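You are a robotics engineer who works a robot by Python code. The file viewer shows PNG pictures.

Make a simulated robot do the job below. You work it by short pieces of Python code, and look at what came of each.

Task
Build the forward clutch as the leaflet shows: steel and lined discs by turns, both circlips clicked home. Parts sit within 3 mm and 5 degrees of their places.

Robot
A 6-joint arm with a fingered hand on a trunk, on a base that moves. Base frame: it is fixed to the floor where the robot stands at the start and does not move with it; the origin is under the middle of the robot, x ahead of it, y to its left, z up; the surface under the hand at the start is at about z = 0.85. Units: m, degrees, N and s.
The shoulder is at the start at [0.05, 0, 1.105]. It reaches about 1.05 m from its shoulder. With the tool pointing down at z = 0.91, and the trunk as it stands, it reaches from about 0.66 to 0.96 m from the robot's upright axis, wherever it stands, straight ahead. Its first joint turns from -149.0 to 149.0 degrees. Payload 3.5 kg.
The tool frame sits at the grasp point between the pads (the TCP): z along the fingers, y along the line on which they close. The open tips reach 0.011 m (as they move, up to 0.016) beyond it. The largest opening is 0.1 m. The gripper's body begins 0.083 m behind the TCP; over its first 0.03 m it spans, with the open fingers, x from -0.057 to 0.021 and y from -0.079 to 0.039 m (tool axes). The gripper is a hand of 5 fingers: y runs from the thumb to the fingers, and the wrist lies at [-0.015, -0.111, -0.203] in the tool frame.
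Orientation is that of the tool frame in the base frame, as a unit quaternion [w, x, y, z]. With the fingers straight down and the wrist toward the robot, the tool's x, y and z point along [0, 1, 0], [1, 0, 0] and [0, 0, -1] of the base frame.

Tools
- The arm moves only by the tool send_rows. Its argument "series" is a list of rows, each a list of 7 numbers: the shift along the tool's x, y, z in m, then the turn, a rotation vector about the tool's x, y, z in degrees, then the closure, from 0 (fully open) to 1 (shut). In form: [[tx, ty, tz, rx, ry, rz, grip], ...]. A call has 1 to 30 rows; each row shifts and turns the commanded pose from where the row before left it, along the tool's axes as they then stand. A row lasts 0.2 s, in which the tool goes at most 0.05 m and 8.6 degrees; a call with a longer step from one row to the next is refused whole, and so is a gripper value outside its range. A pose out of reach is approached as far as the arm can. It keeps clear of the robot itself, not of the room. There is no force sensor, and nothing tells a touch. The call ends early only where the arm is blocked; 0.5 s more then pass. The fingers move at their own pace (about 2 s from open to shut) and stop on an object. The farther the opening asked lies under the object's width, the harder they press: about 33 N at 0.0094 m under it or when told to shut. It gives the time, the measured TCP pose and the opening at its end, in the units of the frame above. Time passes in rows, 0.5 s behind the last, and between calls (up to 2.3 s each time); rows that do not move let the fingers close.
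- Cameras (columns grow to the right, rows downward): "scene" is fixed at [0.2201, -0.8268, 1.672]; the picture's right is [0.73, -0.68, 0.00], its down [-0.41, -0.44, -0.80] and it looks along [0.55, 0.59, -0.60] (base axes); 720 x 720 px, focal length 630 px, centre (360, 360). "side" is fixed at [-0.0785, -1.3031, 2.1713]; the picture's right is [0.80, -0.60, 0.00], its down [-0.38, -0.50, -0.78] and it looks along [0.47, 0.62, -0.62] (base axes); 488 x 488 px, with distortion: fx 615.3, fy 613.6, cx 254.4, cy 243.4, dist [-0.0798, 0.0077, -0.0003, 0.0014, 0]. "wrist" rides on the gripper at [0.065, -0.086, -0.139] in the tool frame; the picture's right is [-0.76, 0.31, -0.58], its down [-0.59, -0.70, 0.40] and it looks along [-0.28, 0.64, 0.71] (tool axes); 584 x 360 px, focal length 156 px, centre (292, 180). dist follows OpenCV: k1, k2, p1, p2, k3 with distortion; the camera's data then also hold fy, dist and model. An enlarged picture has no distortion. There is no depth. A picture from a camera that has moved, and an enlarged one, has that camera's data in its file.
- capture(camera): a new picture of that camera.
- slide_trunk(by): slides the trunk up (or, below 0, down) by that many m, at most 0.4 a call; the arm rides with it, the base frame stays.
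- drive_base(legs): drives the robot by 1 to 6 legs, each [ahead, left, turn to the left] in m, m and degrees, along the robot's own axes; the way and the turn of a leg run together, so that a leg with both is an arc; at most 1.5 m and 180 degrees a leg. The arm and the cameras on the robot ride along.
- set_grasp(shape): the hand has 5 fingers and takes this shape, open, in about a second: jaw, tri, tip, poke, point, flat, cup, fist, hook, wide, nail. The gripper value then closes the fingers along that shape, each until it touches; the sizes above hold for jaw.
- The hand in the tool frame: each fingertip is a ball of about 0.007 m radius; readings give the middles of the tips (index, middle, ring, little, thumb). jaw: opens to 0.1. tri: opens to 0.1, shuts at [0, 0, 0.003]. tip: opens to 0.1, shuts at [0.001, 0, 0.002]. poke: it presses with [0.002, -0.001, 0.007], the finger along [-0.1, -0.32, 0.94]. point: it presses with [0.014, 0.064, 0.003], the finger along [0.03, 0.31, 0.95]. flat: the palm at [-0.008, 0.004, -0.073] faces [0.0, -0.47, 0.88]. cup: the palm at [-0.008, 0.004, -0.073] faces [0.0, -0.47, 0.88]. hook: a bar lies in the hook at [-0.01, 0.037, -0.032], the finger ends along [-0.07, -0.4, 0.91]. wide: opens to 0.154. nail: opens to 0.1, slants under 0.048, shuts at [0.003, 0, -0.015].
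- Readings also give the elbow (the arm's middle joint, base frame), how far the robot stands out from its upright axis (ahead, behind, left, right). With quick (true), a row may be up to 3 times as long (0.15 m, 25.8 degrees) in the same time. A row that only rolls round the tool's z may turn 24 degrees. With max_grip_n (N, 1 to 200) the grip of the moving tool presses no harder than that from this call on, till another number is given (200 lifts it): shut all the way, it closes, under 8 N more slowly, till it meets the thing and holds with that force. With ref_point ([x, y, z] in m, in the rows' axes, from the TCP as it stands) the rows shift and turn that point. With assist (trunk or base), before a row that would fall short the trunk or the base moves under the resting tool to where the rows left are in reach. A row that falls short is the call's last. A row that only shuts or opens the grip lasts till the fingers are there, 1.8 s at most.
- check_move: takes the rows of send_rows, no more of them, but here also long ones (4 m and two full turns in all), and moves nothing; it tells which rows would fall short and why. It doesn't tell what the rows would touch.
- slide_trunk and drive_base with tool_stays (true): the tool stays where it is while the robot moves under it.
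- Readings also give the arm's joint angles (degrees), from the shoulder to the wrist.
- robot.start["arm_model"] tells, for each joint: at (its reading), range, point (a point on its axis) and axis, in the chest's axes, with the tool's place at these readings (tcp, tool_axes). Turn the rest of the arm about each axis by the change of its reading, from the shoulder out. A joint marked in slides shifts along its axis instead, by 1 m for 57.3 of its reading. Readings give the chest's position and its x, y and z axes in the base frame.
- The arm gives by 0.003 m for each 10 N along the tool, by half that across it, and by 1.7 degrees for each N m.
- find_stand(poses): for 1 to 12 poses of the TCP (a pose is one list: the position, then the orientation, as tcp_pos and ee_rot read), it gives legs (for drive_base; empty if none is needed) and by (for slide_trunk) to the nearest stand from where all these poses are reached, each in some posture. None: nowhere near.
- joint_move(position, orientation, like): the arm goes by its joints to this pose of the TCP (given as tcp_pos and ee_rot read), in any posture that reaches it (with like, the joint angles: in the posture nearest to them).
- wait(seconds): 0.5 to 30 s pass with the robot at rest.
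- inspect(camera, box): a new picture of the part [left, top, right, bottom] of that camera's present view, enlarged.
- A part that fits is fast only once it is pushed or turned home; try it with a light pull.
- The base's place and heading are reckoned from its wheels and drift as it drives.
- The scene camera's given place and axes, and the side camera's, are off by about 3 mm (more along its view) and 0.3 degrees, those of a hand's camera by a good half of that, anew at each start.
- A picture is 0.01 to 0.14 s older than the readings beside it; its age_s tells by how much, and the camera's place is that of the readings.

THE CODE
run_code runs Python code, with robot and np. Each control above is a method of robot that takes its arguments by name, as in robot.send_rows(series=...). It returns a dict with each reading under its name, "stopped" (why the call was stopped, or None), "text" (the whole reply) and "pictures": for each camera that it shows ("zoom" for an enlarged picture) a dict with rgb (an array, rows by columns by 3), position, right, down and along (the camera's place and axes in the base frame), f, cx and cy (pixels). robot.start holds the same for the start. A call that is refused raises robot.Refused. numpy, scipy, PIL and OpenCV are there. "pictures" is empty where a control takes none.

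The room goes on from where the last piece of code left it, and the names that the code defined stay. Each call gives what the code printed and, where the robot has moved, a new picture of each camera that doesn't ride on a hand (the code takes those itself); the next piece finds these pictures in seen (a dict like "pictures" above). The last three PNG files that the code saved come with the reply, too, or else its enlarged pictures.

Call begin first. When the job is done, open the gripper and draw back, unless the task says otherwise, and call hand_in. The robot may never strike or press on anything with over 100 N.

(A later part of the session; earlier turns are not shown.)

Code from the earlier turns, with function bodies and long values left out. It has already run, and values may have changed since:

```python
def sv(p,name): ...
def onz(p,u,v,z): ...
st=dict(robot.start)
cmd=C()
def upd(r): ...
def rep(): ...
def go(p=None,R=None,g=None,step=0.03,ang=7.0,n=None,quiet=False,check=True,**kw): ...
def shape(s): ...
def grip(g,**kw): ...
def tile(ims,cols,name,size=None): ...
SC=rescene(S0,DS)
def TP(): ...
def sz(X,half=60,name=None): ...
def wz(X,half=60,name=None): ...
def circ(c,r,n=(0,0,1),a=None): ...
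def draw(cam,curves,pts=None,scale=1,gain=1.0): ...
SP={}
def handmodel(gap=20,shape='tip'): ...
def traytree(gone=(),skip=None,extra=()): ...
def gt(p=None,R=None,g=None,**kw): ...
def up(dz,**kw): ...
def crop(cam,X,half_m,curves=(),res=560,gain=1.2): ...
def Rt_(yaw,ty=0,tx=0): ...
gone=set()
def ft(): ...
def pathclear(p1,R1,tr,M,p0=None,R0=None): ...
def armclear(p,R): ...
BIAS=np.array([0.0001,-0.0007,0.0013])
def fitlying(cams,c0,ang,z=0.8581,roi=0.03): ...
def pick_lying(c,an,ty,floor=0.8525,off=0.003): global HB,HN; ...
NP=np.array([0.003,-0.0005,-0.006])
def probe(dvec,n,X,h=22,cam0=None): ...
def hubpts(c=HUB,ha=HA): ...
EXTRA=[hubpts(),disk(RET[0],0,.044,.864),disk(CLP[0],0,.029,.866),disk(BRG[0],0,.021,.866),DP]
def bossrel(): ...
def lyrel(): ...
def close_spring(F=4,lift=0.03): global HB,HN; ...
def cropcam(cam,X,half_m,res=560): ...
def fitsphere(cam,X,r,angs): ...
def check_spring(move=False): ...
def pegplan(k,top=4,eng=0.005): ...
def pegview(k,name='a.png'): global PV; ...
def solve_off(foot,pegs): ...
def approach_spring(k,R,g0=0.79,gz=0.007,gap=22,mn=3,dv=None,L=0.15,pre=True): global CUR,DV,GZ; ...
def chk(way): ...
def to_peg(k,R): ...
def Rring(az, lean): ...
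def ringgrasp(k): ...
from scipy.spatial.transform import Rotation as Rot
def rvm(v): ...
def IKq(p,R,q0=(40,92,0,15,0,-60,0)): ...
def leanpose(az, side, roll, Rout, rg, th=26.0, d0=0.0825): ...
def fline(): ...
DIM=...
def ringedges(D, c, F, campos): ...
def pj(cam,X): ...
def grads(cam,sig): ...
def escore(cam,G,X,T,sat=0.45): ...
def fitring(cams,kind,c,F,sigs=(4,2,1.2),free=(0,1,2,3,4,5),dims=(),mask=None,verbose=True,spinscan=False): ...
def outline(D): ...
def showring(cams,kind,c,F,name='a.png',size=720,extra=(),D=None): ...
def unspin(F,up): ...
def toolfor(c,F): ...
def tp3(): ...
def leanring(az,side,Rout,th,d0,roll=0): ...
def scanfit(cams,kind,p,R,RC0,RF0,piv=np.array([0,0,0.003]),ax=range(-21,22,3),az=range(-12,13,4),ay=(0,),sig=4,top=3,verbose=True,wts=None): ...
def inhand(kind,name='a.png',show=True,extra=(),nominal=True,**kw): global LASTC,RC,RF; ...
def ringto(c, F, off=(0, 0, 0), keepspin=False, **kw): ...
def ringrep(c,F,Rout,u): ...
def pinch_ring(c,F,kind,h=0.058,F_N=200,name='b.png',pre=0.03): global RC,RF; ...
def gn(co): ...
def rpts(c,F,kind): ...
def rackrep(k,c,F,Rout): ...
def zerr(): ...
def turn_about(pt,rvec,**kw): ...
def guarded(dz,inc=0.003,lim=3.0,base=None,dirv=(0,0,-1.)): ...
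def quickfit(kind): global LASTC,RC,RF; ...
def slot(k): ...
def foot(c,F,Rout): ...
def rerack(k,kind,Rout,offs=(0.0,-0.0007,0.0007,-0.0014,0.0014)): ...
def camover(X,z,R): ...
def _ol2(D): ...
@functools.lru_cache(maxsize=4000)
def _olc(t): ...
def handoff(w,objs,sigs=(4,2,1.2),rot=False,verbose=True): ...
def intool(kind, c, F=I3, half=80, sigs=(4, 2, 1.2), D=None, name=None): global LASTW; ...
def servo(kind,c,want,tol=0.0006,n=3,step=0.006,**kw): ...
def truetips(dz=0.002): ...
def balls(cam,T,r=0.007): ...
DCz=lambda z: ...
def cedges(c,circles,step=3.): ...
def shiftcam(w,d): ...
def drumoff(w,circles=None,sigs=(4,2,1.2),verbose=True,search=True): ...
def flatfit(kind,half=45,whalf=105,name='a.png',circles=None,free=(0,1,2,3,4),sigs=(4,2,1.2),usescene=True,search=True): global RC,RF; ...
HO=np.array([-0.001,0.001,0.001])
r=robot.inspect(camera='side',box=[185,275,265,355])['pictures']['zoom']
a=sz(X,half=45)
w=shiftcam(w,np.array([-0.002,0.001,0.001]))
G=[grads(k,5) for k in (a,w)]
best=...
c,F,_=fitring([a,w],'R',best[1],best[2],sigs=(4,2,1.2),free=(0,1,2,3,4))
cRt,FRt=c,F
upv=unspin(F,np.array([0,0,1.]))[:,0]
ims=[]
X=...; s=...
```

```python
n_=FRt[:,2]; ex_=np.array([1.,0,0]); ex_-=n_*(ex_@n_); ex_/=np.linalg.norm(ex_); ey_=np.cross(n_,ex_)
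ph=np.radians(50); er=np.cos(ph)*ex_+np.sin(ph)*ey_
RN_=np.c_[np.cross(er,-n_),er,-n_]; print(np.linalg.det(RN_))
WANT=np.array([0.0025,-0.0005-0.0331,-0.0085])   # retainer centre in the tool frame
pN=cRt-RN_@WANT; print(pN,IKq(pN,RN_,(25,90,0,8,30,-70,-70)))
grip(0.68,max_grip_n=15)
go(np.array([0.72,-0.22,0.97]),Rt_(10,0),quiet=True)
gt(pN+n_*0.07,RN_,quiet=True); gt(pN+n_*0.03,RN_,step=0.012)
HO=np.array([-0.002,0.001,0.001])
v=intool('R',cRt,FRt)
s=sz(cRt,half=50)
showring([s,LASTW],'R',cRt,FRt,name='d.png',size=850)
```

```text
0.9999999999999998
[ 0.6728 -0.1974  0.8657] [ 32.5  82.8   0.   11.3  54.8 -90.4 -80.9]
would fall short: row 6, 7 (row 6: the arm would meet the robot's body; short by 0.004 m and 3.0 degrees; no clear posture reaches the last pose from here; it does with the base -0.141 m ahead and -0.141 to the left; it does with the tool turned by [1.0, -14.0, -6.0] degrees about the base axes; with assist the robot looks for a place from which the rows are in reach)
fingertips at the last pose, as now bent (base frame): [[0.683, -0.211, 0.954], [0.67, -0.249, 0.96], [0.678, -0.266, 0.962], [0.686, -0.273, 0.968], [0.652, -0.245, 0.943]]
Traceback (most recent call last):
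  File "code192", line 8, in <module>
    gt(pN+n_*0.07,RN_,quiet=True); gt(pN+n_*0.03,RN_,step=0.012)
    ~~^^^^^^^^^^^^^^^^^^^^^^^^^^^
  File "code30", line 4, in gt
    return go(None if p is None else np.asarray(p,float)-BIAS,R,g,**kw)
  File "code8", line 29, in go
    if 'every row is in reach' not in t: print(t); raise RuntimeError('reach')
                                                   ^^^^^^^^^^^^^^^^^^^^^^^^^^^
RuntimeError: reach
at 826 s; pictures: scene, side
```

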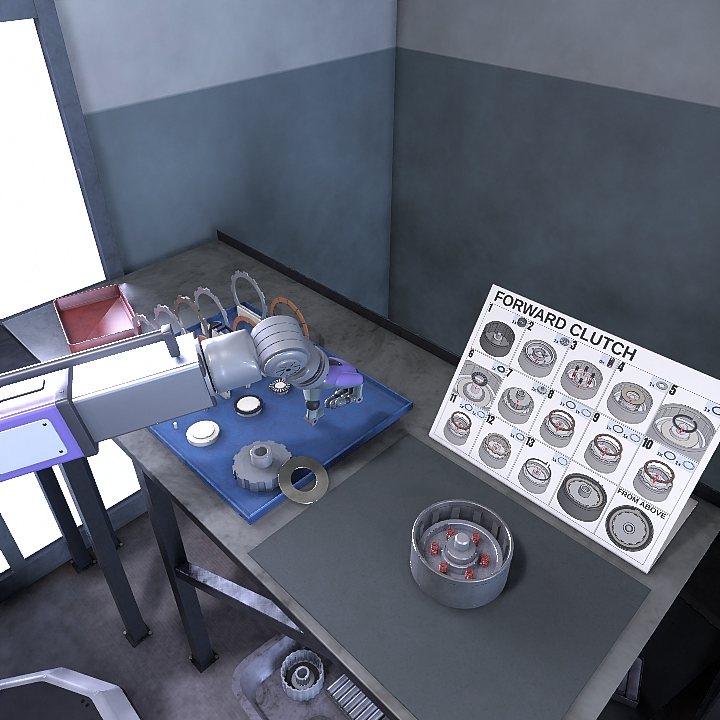

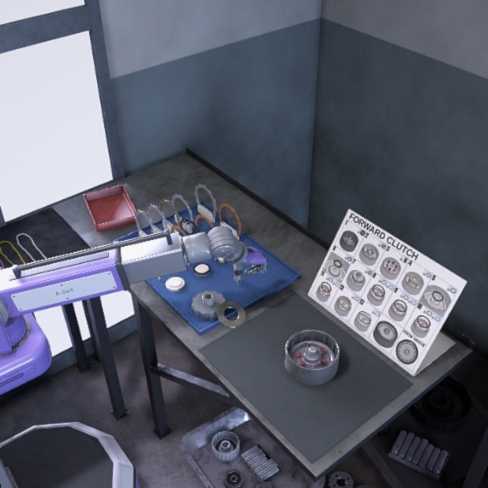

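```python
import inspect as _ins, types
names=[k for k,v in globals().items() if isinstance(v,types.FunctionType)]
print(names)
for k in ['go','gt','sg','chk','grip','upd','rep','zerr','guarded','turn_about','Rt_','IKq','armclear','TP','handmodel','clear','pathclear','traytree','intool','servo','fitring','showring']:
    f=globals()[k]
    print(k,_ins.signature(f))
print(cRt,FRt,RN_,pN,WANT)
print(TP(),cmd.p,cmd.g)
```

```text
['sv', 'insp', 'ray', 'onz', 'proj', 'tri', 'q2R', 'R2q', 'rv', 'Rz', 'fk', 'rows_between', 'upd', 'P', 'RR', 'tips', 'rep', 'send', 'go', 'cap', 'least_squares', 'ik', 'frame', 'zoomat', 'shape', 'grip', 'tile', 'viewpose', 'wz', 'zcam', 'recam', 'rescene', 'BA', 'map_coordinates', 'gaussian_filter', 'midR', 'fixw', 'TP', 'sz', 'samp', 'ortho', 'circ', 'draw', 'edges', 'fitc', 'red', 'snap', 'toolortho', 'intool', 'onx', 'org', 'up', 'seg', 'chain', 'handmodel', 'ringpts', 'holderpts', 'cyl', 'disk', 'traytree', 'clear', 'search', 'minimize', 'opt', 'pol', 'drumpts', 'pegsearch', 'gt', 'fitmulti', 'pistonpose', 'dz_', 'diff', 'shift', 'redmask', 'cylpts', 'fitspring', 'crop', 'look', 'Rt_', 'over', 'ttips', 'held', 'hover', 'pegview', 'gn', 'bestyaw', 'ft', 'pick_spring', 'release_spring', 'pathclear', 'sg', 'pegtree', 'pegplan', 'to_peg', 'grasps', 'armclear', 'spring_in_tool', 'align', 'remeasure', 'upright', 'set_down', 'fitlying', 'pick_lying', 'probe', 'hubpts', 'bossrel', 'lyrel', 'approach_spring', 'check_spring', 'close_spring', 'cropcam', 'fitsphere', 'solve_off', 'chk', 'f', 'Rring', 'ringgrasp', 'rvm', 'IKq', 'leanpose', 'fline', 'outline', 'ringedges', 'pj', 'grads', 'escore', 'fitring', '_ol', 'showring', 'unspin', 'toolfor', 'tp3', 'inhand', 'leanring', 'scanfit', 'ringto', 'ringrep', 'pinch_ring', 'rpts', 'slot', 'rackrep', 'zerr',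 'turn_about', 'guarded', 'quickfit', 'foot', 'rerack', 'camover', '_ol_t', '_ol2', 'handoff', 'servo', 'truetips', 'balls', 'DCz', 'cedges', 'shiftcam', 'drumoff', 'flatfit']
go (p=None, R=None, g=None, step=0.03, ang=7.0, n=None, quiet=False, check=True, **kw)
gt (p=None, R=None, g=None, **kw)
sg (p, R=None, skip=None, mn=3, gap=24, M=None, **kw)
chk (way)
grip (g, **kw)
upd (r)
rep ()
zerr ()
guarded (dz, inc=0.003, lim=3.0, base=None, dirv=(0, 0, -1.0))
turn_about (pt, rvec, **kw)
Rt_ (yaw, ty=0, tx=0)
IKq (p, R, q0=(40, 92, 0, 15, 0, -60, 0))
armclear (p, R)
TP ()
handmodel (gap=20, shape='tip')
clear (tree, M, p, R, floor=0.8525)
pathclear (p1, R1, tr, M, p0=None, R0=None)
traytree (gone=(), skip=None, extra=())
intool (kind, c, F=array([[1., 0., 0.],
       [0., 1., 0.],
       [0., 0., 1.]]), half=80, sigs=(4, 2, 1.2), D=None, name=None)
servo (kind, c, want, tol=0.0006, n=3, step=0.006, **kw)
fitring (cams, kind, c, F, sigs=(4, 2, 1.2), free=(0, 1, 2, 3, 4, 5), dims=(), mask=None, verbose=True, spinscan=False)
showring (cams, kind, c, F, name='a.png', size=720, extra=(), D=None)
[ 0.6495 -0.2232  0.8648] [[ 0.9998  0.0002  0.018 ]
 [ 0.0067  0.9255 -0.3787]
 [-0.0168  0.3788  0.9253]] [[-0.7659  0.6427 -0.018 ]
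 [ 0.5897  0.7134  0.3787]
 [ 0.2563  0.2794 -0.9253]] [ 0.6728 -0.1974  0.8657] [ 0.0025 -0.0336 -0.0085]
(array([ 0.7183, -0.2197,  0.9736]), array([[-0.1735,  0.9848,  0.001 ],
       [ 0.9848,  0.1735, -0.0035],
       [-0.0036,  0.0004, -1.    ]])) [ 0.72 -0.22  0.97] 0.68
at 826 s; pictures: none, as the robot has not moved
```

```python
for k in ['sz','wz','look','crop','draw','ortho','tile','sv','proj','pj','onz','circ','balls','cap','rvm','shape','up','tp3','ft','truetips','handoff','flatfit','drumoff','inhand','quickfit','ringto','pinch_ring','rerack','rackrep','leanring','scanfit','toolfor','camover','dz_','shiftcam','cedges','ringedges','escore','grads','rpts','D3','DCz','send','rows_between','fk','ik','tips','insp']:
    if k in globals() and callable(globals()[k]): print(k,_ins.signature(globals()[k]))
print(DIM)
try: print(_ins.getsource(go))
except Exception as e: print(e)
s=robot.capture(camera='scene'); sv(s['pictures']['scene']['rgb'],'s0.png')
z=sz(cRt,60); print(type(z), z.keys() if isinstance(z,dict) else None)
sv(z['rgb'],'z0.png')
```

```text
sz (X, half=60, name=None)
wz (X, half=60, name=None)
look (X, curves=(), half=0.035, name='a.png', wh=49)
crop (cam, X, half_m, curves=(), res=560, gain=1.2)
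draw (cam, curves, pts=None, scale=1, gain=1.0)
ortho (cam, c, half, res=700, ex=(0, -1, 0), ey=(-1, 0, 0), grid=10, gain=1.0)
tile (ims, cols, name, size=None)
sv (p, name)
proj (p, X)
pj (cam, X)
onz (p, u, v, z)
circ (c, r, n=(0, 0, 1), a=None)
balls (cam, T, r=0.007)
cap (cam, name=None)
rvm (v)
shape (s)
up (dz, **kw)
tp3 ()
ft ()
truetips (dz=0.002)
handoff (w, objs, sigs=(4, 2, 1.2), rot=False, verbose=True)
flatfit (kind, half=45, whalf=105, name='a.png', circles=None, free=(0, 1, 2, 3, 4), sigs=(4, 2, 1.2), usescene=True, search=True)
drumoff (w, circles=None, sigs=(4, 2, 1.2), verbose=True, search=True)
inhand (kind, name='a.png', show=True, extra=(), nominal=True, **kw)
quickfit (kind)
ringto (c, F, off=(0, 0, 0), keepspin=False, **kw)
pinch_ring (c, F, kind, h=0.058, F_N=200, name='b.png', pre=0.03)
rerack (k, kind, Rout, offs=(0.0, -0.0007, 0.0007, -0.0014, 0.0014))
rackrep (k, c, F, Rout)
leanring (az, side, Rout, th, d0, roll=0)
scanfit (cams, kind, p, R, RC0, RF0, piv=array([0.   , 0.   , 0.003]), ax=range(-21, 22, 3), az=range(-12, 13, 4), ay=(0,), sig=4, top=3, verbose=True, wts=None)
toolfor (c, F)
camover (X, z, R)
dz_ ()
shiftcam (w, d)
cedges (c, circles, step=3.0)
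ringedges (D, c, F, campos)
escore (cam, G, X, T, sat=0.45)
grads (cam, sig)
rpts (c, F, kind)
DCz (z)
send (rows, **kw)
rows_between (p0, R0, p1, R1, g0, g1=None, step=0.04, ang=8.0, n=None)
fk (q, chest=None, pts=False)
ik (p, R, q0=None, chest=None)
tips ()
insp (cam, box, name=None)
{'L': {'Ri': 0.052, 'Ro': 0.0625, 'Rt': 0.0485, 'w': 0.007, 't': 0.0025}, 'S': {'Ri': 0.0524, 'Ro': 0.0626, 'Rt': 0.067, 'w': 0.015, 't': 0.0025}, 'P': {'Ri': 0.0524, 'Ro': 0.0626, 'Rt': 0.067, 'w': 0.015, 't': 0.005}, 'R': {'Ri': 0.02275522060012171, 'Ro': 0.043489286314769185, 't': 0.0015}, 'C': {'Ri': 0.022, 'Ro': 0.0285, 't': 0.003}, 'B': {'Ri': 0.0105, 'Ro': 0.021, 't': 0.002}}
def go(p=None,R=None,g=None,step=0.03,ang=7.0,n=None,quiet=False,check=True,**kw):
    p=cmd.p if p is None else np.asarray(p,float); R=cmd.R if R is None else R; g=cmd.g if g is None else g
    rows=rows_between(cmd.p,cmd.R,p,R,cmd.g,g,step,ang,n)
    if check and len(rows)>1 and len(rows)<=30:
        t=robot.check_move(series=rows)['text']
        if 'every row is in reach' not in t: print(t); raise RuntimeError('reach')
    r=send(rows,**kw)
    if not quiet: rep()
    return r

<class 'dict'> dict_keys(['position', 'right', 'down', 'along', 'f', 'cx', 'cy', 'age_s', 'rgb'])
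at 826 s; pictures: s0.png, z0.png
```

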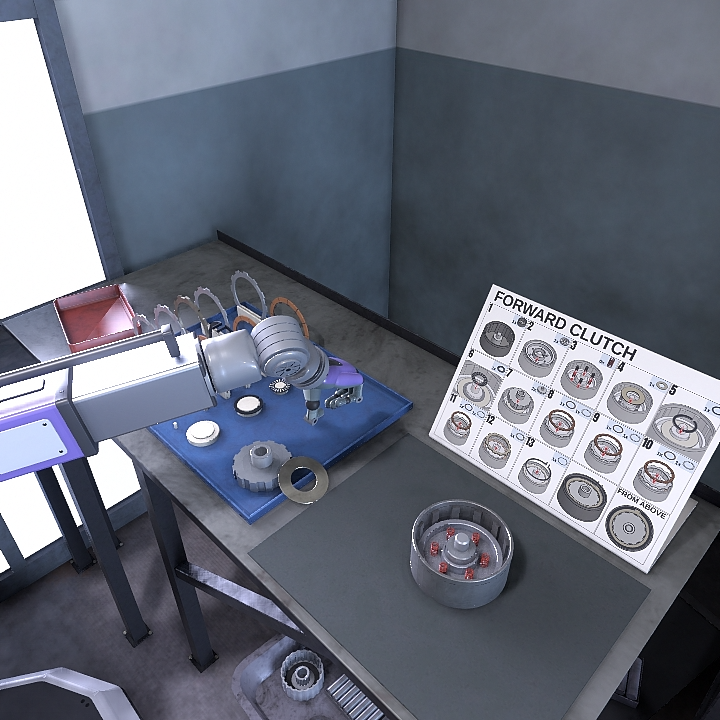

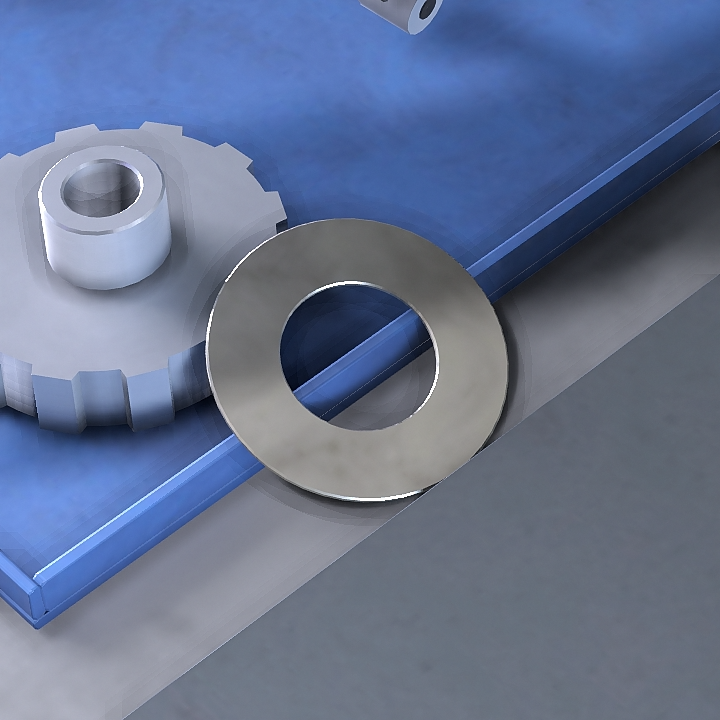

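```python
print({k:v for k,v in st.items() if k not in ('pictures','text')}); print(BIAS,HO)
def nailpose(phi,roll=0):
    u=FRt@np.array([np.cos(np.radians(phi)),np.sin(np.radians(phi)),0]); z=-FRt[:,2]; R=np.c_[np.cross(u,z),u,z]
    R=R@rvm([0,roll,0]); return cRt-R@WANT,R
for phi in (25,35,42,50):
    for roll in (0,):
        p,R=nailpose(phi,roll); print(phi,roll,IKq(p,R),chk([(p-R[:,2]*0.04,R),(p,R)])[:150])
```

```text
{'stopped': None, 't': 825.5, 'tcp_pos': [0.7166, -0.2194, 0.9772], 'ee_rot': [0.003, 0.643, 0.766, -0.002], 'finger_gap': 0.0306, 'shape': 'nail', 'fingertips': [[0.0012, 0.023, -0.0132], [-0.0081, -0.0111, -0.0326], [-0.0244, -0.0172, -0.0416], [-0.0326, -0.0162, -0.0488], [0.002, -0.0235, -0.0155]], 'joint angles': [24.3, 97.0, 0.0, 7.8, 21.4, -66.4, -37.6], 'elbow': [0.5176, -0.2093, 1.1676], 'trunk travel left (down, up)': [-0.6, 0.11], 'robot x, y, heading': [-0.0001, -0.002, 0.2], 'stands out': [0.778, 0.312, 0.31, 0.31], 'chest position': [0.001, -0.0003, 1.1041], 'chest axes': [[1.0, 0.0, -0.0008], [0.0, 1.0, 0.0], [0.0008, 0.0, 1.0]], 'arm_model': {'at': [-44.1, 108.11, 0.0, 9.2, -25.09, -80.62, 42.11], 'range': [[-147.0, 147.0], [38.0, 138.0], [0.0, 0.0], [0.0, 19.0], [-164.0, 164.0], [-115.0, 115.0], [-172.0, 172.0]], 'point': [[0.0495, -0.0016, -0.1297], [0.0494, -0.0019, 0.0003], [0.2951, 0.2361, 0.1127], [0.4184, 0.3555, 0.1692], [0.4184, 0.3555, 0.1692], [0.4866, 0.4216, 0.2004], [0.5258, 0.4217, 0.1485]], 'axis': [[0.0005, 0.0017, -1.0], [0.6959, -0.7181, -0.0009], [0.0, 0.0, 0.0], [0.6824, 0.6609, 0.3122], [0.6824, 0.6609, 0.3122], [0.5354, -0.7428, 0.402], [0.6022, 0.002, -0.7983]], 'slides': [False, False, False, True, False, False, False], 'tcp': [0.5979, 0.4371, -0.0025], 'tool_axes': [[-0.0001, 1.0, 0.0025], [1.0, 0.0001, 0.0005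], [0.0005, 0.0025, -1.0]]}, "joints allow a turn about the tool's z of": [140.0, -30.0]}
[ 0.0001 -0.0007  0.0013] [-0.0022  0.0009  0.0009]
25 0 [ 32.2  83.2   0.    9.3  49.7 -76.3 -59.8] every row is in reach
35 0 [ 32.5  83.    0.   10.1  52.4 -81.7 -68.6] every row is in reach
42 0 [ 32.5  82.9   0.   10.6  53.7 -85.7 -74.5] every row is in reach
50 0 [ 32.5  82.8   0.   11.3  54.7 -90.3 -80.9] would fall short: row 4, 5 (row 4: the arm would meet the robot's body; short by 0.014 m and 8.0 degrees; the last pose is in reach with the trunk mov
at 826 s; pictures: scene, side
```

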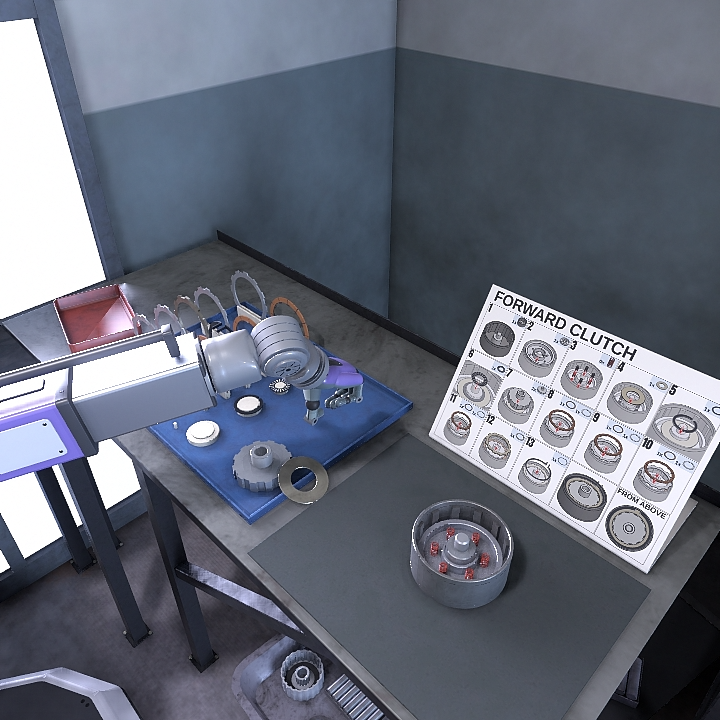

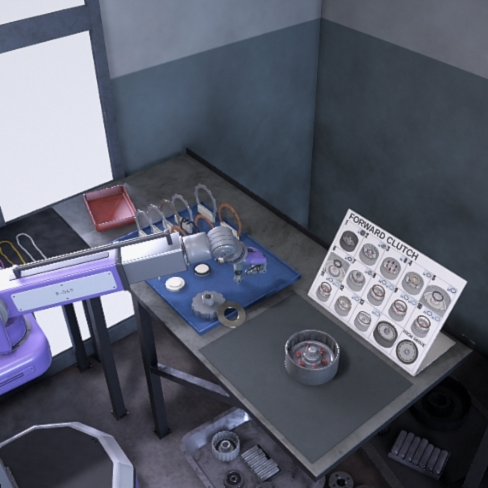

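```python
pN,RN_=nailpose(42)
gt(pN-RN_[:,2]*0.045,RN_,step=0.02)
v=servo('R',cRt,WANT+[0,0,0.025],F=FRt)
rep()
s=sz(cRt,45)
T=truetips()
tile([crop(s,cRt+[0.01,0.01,0.01],0.06,[balls(s,T[[0,2]])],res=700),draw(LASTW,[ringedges(DIM['R'],cRt,FRt,np.array(LASTW['position']))[0],balls(LASTW,T[[0,2]])])],2,'a.png')
```

```text
t 827.1 tcp [ 0.6723 -0.2178  0.911 ] err mm [-4.4 -0.8  6.3] rot err [-0.79  0.06 -0.87] gap 0.0306 q [34.0, 87.2, 0.0, 10.6, 52.9, -88.5, -71.5] trunk [-0.6, 0.11] stop None
in tool [ -1.8 -31.4  41.9] HO [-2.1 -0.7  3.8]
in tool [  3.2 -34.3  16.2] HO [-2.3 -0.6  3. ]
in tool [  2.5 -33.6  16.2] HO [-2.2 -0.4  3.1]
t 829.2 tcp [ 0.6774 -0.2104  0.8872] err mm [-2.6 -1.4  6.4] rot err [-0.89  0.1  -0.86] gap 0.0306 q [33.1, 85.1, 0.0, 10.7, 52.8, -86.5, -72.6] trunk [-0.6, 0.11] stop None
at 829 s; pictures: scene, side, a.png
```

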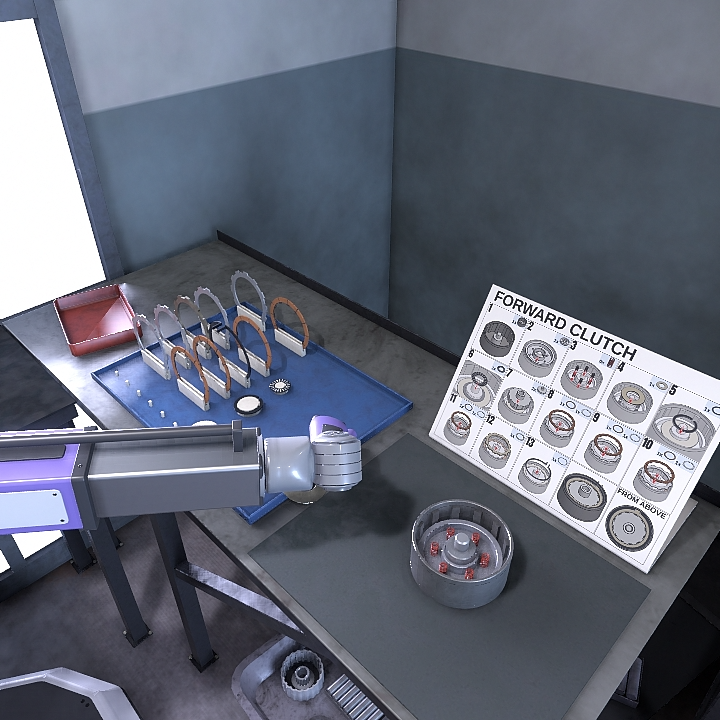

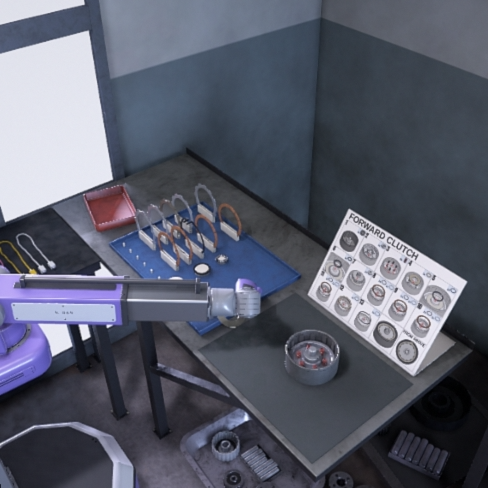

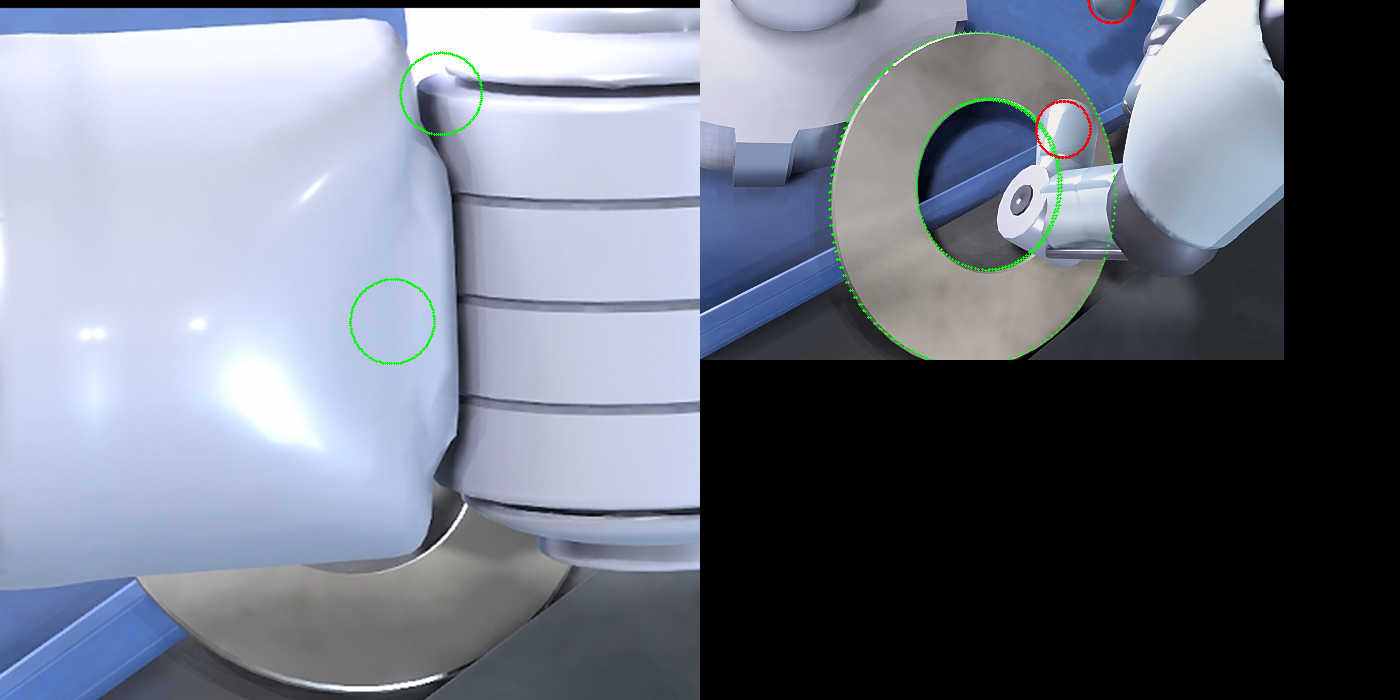

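```python
zt=cmd.R[:,2].copy()
go(cmd.p+zt*0.014,step=0.005,quiet=True)
v=intool('R',cRt,F=FRt)
e=v-WANT; go(cmd.p+cmd.R@np.array([e[0],e[1],0])*0.8,quiet=True)
ok=guarded(e[2],inc=0.0027,lim=1.5,dirv=zt)
v=intool('R',cRt,F=FRt); rep()
w=wz(TP()[0],50); w=shiftcam(w,HO); T=truetips()
tile([draw(LASTW,[ringedges(DIM['R'],cRt,FRt,np.array(LASTW['position']))[0],balls(LASTW,T[[0,2]])]),w['rgb']],2,'a.png',size=800)
```

```text
in tool [  1.7 -33.3   1.2] HO [-3.2 -0.1  2.2]
free [np.float64(0.6), np.float64(0.2), np.float64(0.6), np.float64(0.6)]
in tool [  2.1 -33.9  -8.2] HO [-2.   0.9  2.3]
t 833.6 tcp [ 0.6762 -0.2025  0.8658] err mm [-4.  -2.2  7.1] rot err [-0.81  0.33 -0.92] gap 0.0306 q [32.6, 83.2, 0.0, 10.5, 53.0, -84.9, -73.8] trunk [-0.6, 0.11] stop None
at 834 s; pictures: scene, side, a.png
```

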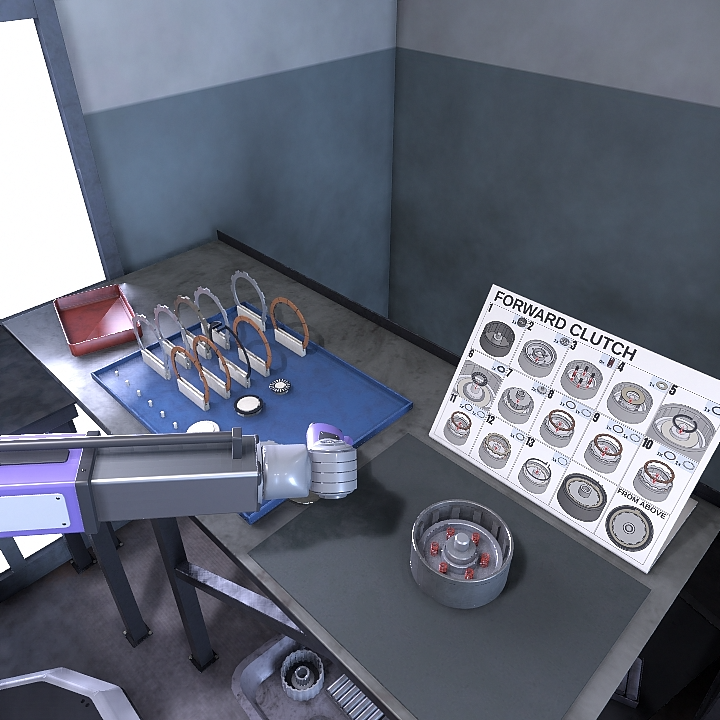

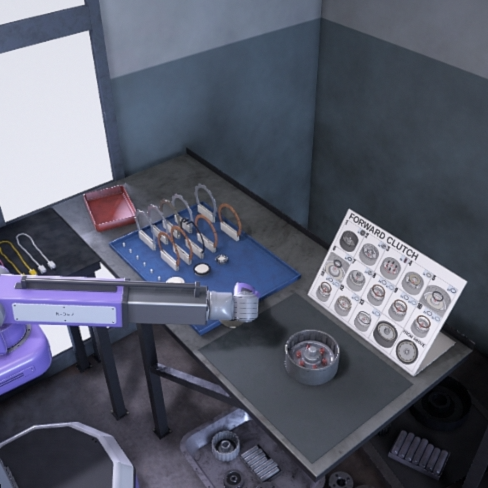

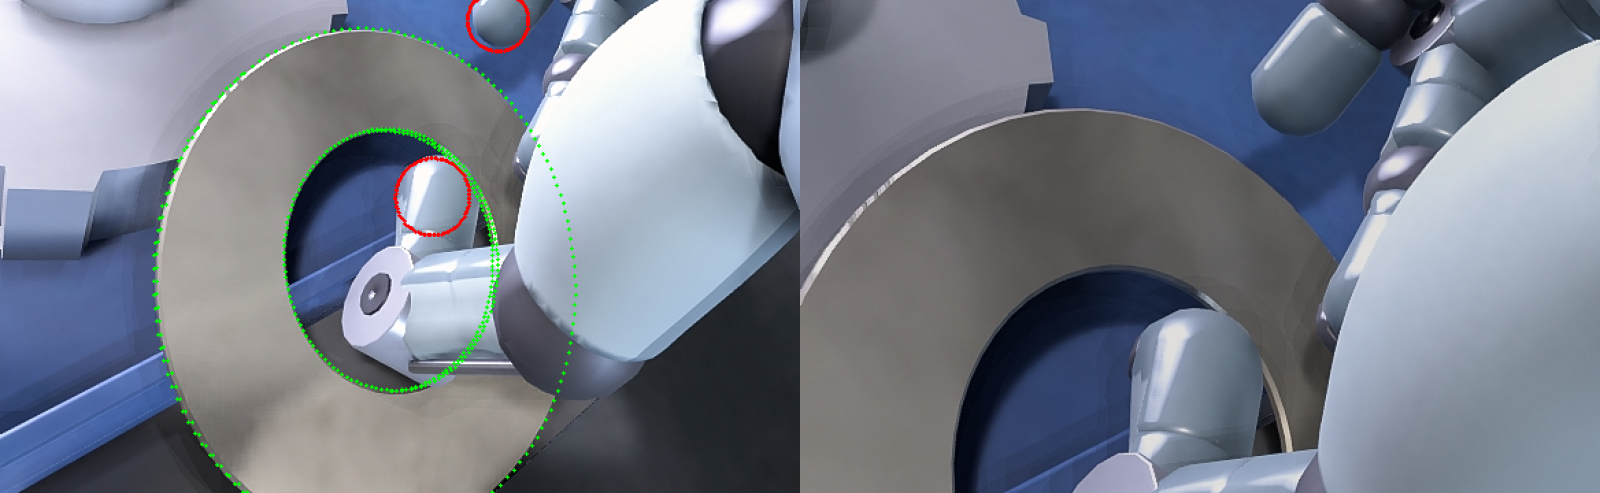

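```python
ok=guarded(0.002,inc=0.002,lim=1.2,dirv=zt)
v=intool('R',cRt,F=FRt)
grip(1.0,max_grip_n=5); print(st['finger_gap'],ft())
grip(1.0); print(st['finger_gap'],ft()); rep()
w=shiftcam(wz(cRt-HO,80),HO)
c2,F2,_=fitring([w],'R',cRt,FRt,free=(0,1,2,3,4))
p,R=TP(); print((R.T@(c2-p-HO)*1000).round(1),(R.T@F2[:,2]).round(3))
w2=wz(TP()[0],50)
tile([draw(w,[ringedges(DIM['R'],c2,F2,np.array(w['position']))[0]]),w2['rgb']],2,'a.png',size=800)
```

```text
free [np.float64(0.4)]
in tool [  1.8 -34.2  -9.2] HO [-2.8 -0.1  2.7]
0.0119 [[4.7, 11.6, -14.7], [2.9, -16.5, -15.3]]
0.0114 [[4.7, 11.6, -14.7], [3.1, -15.0, -14.7]]
t 836.4 tcp [ 0.6776 -0.2011  0.8652] err mm [-2.6 -1.5  8.3] rot err [-0.81  0.33 -0.92] gap 0.0114 q [32.4, 83.0, 0.0, 10.5, 53.0, -84.7, -73.9] trunk [-0.6, 0.11] stop None
ring c [ 0.6505 -0.2219  0.8677] n [-0.002 -0.27   0.963] score 0.682 {}
[  3.3 -31.5 -11.2] [ 0.094  0.057 -0.994]
at 836 s; pictures: scene, side, a.png
```

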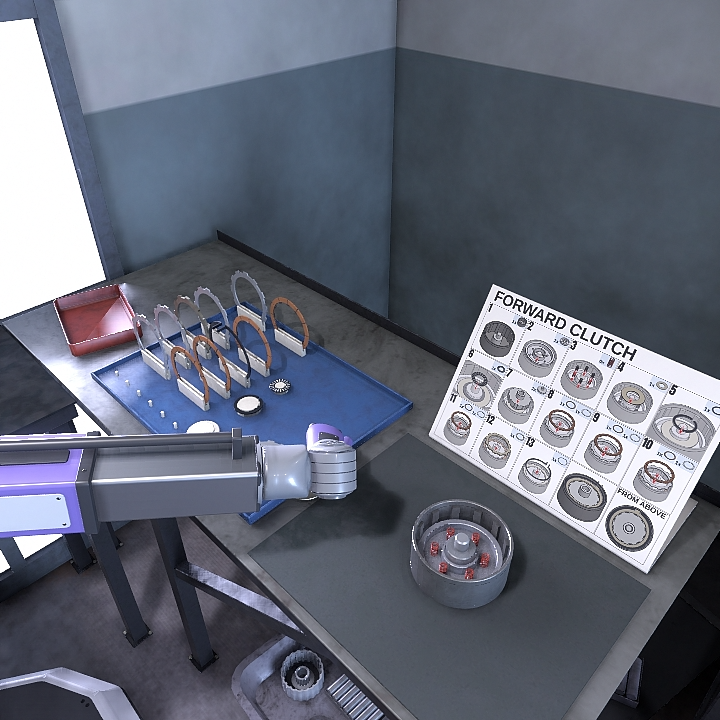

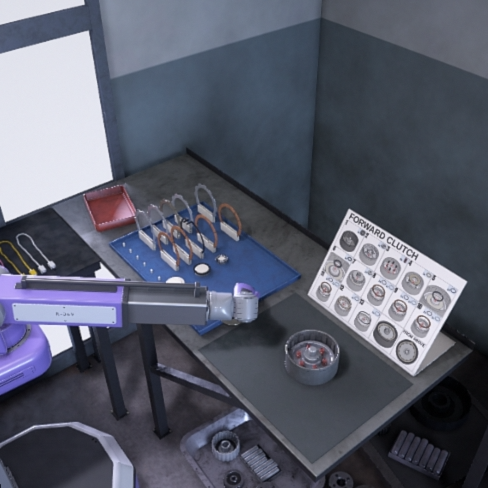

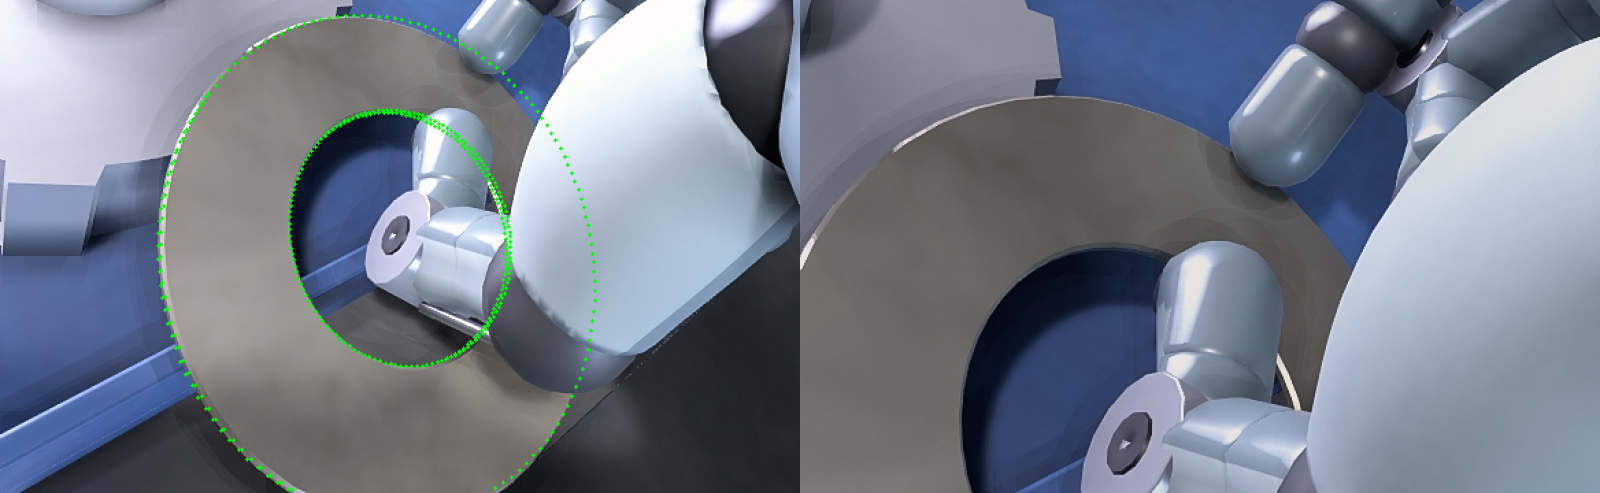

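```python
p,R=TP(); RC=R.T@(c2-p-HO); RF=R.T@F2
def wfit(kind,half=85,name='a.png',free=(0,1,2,3,4),sigs=(4,2,1.2),show=True):
    global RC,RF,LASTW
    p,R=TP(); w=wz(p+R@RC,half)
    c,F,_=fitring([w],kind,p+R@RC,R@RF,free=free,sigs=sigs,verbose=False)
    RC=R.T@(c-p); RF=R.T@F; LASTW=w
    sc=escore(w,grads(w,1.2),*ringedges(DIM[kind],c,F,np.array(w['position'])))
    print('in tool',(RC*1000).round(1),RF[:,2].round(3),'world n',F[:,2].round(3),'score %.2f'%sc,'gap',st['finger_gap'])
    im=draw(w,[ringedges(DIM[kind],c,F,np.array(w['position']))[0]])
    if show: sv(im,name)
    return im
ims=[]
go(cmd.p+np.array([0,-0.002,0.012]),step=0.004,quiet=True); ims.append(wfit('R',show=False)); print(ft())
upd(robot.wait(seconds=2)); ims.append(wfit('R',show=False)); print(ft())
tile(ims,2,'a.png',size=700)
```

```text
in tool [  4.  -31.9  -9.1] [-0.058  0.049 -0.997] world n [ 0.093 -0.381  0.92 ] score 0.72 gap 0.0113
[[4.7, 11.6, -14.7], [3.1, -15.0, -14.7]]
in tool [  1.4 -32.7 -10.4] [-0.069  0.062 -0.996] world n [ 0.11  -0.38   0.918] score 0.70 gap 0.012
[[4.7, 11.6, -14.7], [2.1, -15.2, -15.1]]
at 840 s; pictures: scene, side, a.png
```

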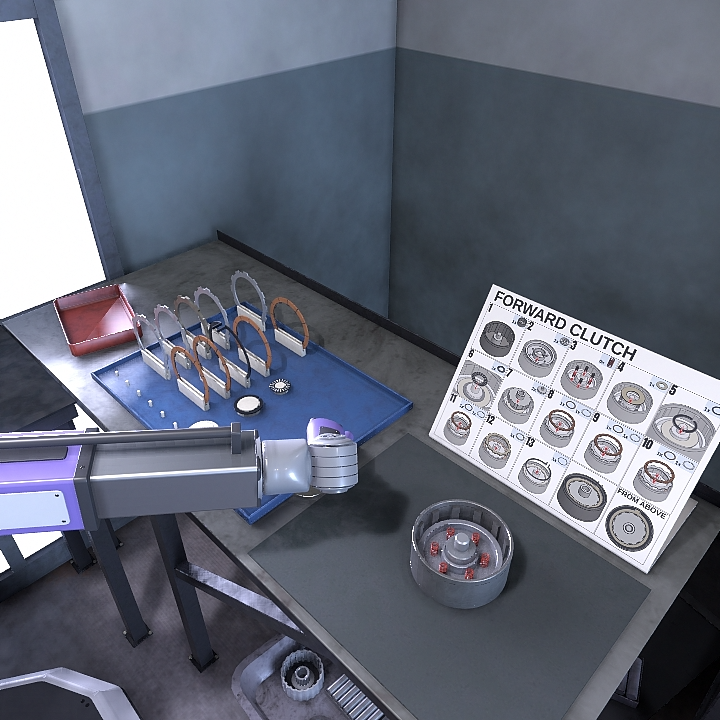

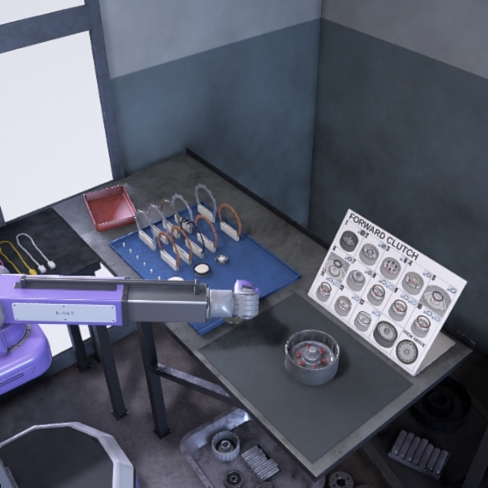

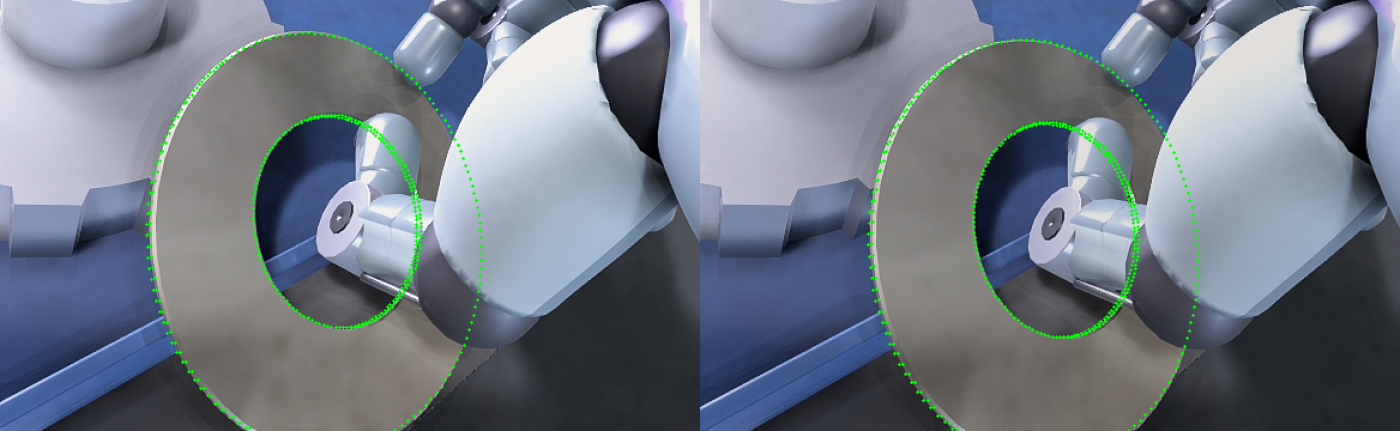

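```python
up(0.025,step=0.006,quiet=True)
Rl=Rt_(20,3,3)
print('n',Rl@RF[:,2])
# choose small lean so that plate is level
def level(yaw,nT):
    R0=Rt_(yaw); n=R0@nT; ax=np.cross(n,[0,0,1.]); return Rot.from_rotvec(ax/np.linalg.norm(ax)*np.arcsin(np.linalg.norm(ax))).as_matrix()@R0
Rl=level(10,RF[:,2]); c=np.array([0.67,-0.21,0.913]); 
gt(c-Rl@RC,Rl,step=0.01,ang=4); wfit('R')
PEDR=np.array([0.5894,0.0012,0.8618])
for yaw in (-70,-82):
    Rp=level(yaw,RF[:,2]); p1=np.array([PEDR[0],PEDR[1],0.913])-Rp@RC; p2=PEDR+[0,0,0.006]-Rp@RC
    pm=np.array([0.66,-0.13,0.913])-Rp@RC
    print(yaw,IKq(p1,Rp),IKq(p2,Rp),chk([(pm,Rp),(p1,Rp),(p2,Rp)])[:200],pathclear(p1,Rp,traytree(gone,None,EXTRA),handmodel(40),pm,Rp),pathclear(p2,Rp,traytree(gone,None,EXTRA),handmodel(40),p1,Rp),armclear(p2,Rp))
print(SP.keys(),len(EXTRA))
```

```text
n [ 0.1488 -0.0751  0.986 ]
t 843.8 tcp [ 0.7002 -0.207   0.9116] err mm [-2.8 -1.4  8.1] rot err [-0.77  0.   -0.93] gap 0.01 q [23.1, 90.3, 0.0, 5.4, 20.9, -54.7, -40.4] trunk [-0.6, 0.11] stop None
in tool [  3.4 -33.9  -9. ] [-0.085  0.031 -0.996] world n [-0.029 -0.014  0.999] score 0.70 gap 0.01
-70 [ -9.   90.1   0.    2.  -39.  -87.   78.4] [ -9.   85.1   0.    2.1 -39.3 -83.1  81.6] every row is in reach 9.345679114440394 -6.507472317107998 54.35362568694064
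-82 [ -9.2  90.1   0.    3.  -38.9 -94.7  87.9] [ -9.2  85.3   0.    3.1 -38.7 -90.9  90.9] every row is in reach -1.5382406348189523 -6.084558418267598 44.060549016447325
dict_keys([]) 5
at 844 s; pictures: scene, side, a.png
```

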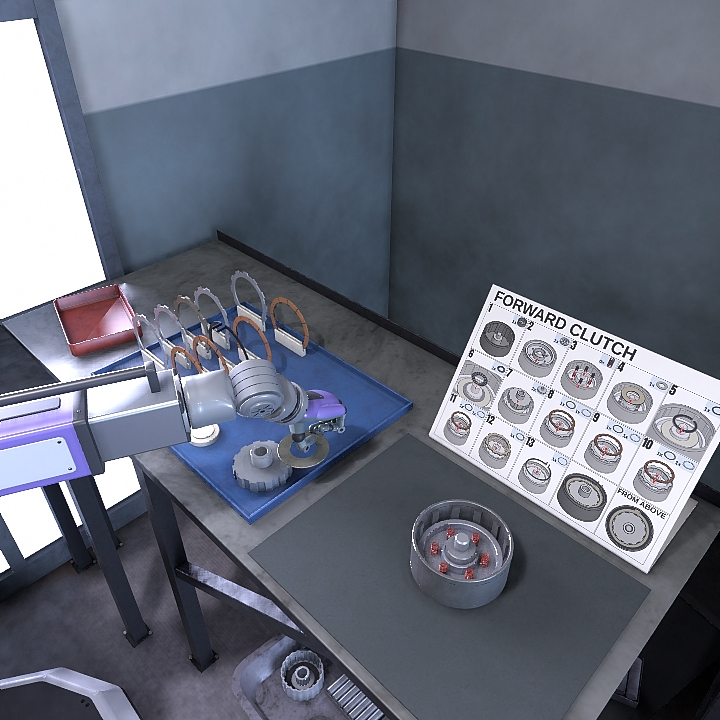

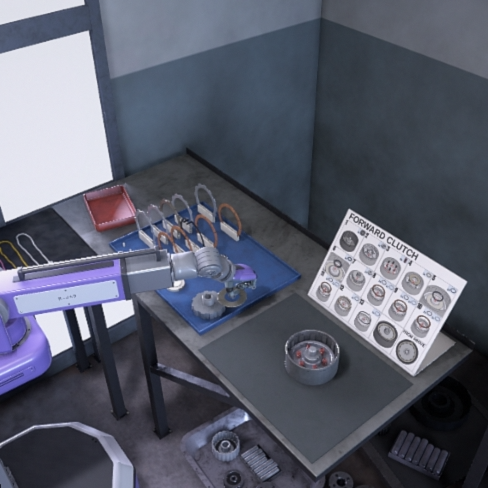

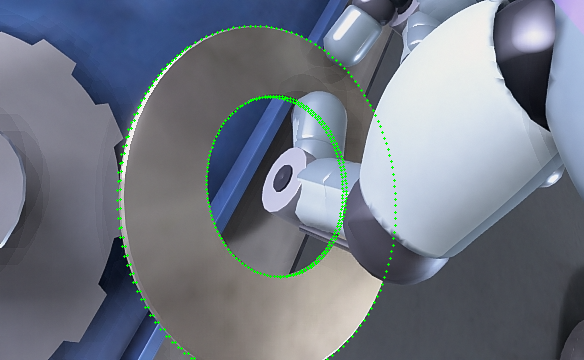

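```python
def nailmodel(gap=30):
    M=handmodel(gap); M=M.copy(); m=M[:,2]>-0.016; M[m,2]=-0.0135; return M
MN=nailmodel(32); tr=traytree(gone,None,EXTRA)
Rp=level(-68,RF[:,2]); p1=np.array([PEDR[0],PEDR[1],0.913])-Rp@RC; p2=PEDR+[0,0,0.006]-Rp@RC
pm=np.array([0.67,-0.12,0.915])-Rp@RC
print(pathclear(pm,Rp,tr,MN),pathclear(p1,Rp,tr,MN,pm,Rp),pathclear(p2,Rp,tr,MN,p1,Rp))
gt(pm,Rp,step=0.012,ang=6,quiet=True); print(ft())
gt(p1,Rp,step=0.015,quiet=True)
gt(p1-[0,0,0.028],step=0.008)
im=wfit('R',show=False)
p,R=TP(); s=sz(PEDR,35)
c,F,_=fitring([s],'R',p+HO+R@RC,R@RF,free=(0,1,2))
tile([draw(s,[ringedges(DIM['R'],c,F,np.array(s['position']))[0],circ(PEDR+[0,0,0.0025],0.0205)]),draw(LASTW,[circ(PEDR+[0,0,0.0025]-HO,0.0205)],scale=1.5)],2,'a.png')
```

```text
27.255020393008408 28.67584621157869 -1.833672055518043
[[4.7, 11.6, -14.7], [3.4, -15.2, -14.4]]
t 851.2 tcp [ 0.5984 -0.0306  0.8816] err mm [0.1 0.8 5.5] rot err [-1.    0.28 -0.73] gap 0.0107 q [-9.1, 87.2, 0.0, 2.0, -39.9, -84.3, 79.1] trunk [-0.6, 0.11] stop None
in tool [  2.9 -32.9 -10.4] [-0.089  0.098 -0.991] world n [ 0.023 -0.055  0.998] score 0.68 gap 0.0107
ring c [0.5902 0.0016 0.8901] n [ 0.023 -0.055  0.998] score 0.637 {}
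at 851 s; pictures: scene, side, a.png
```

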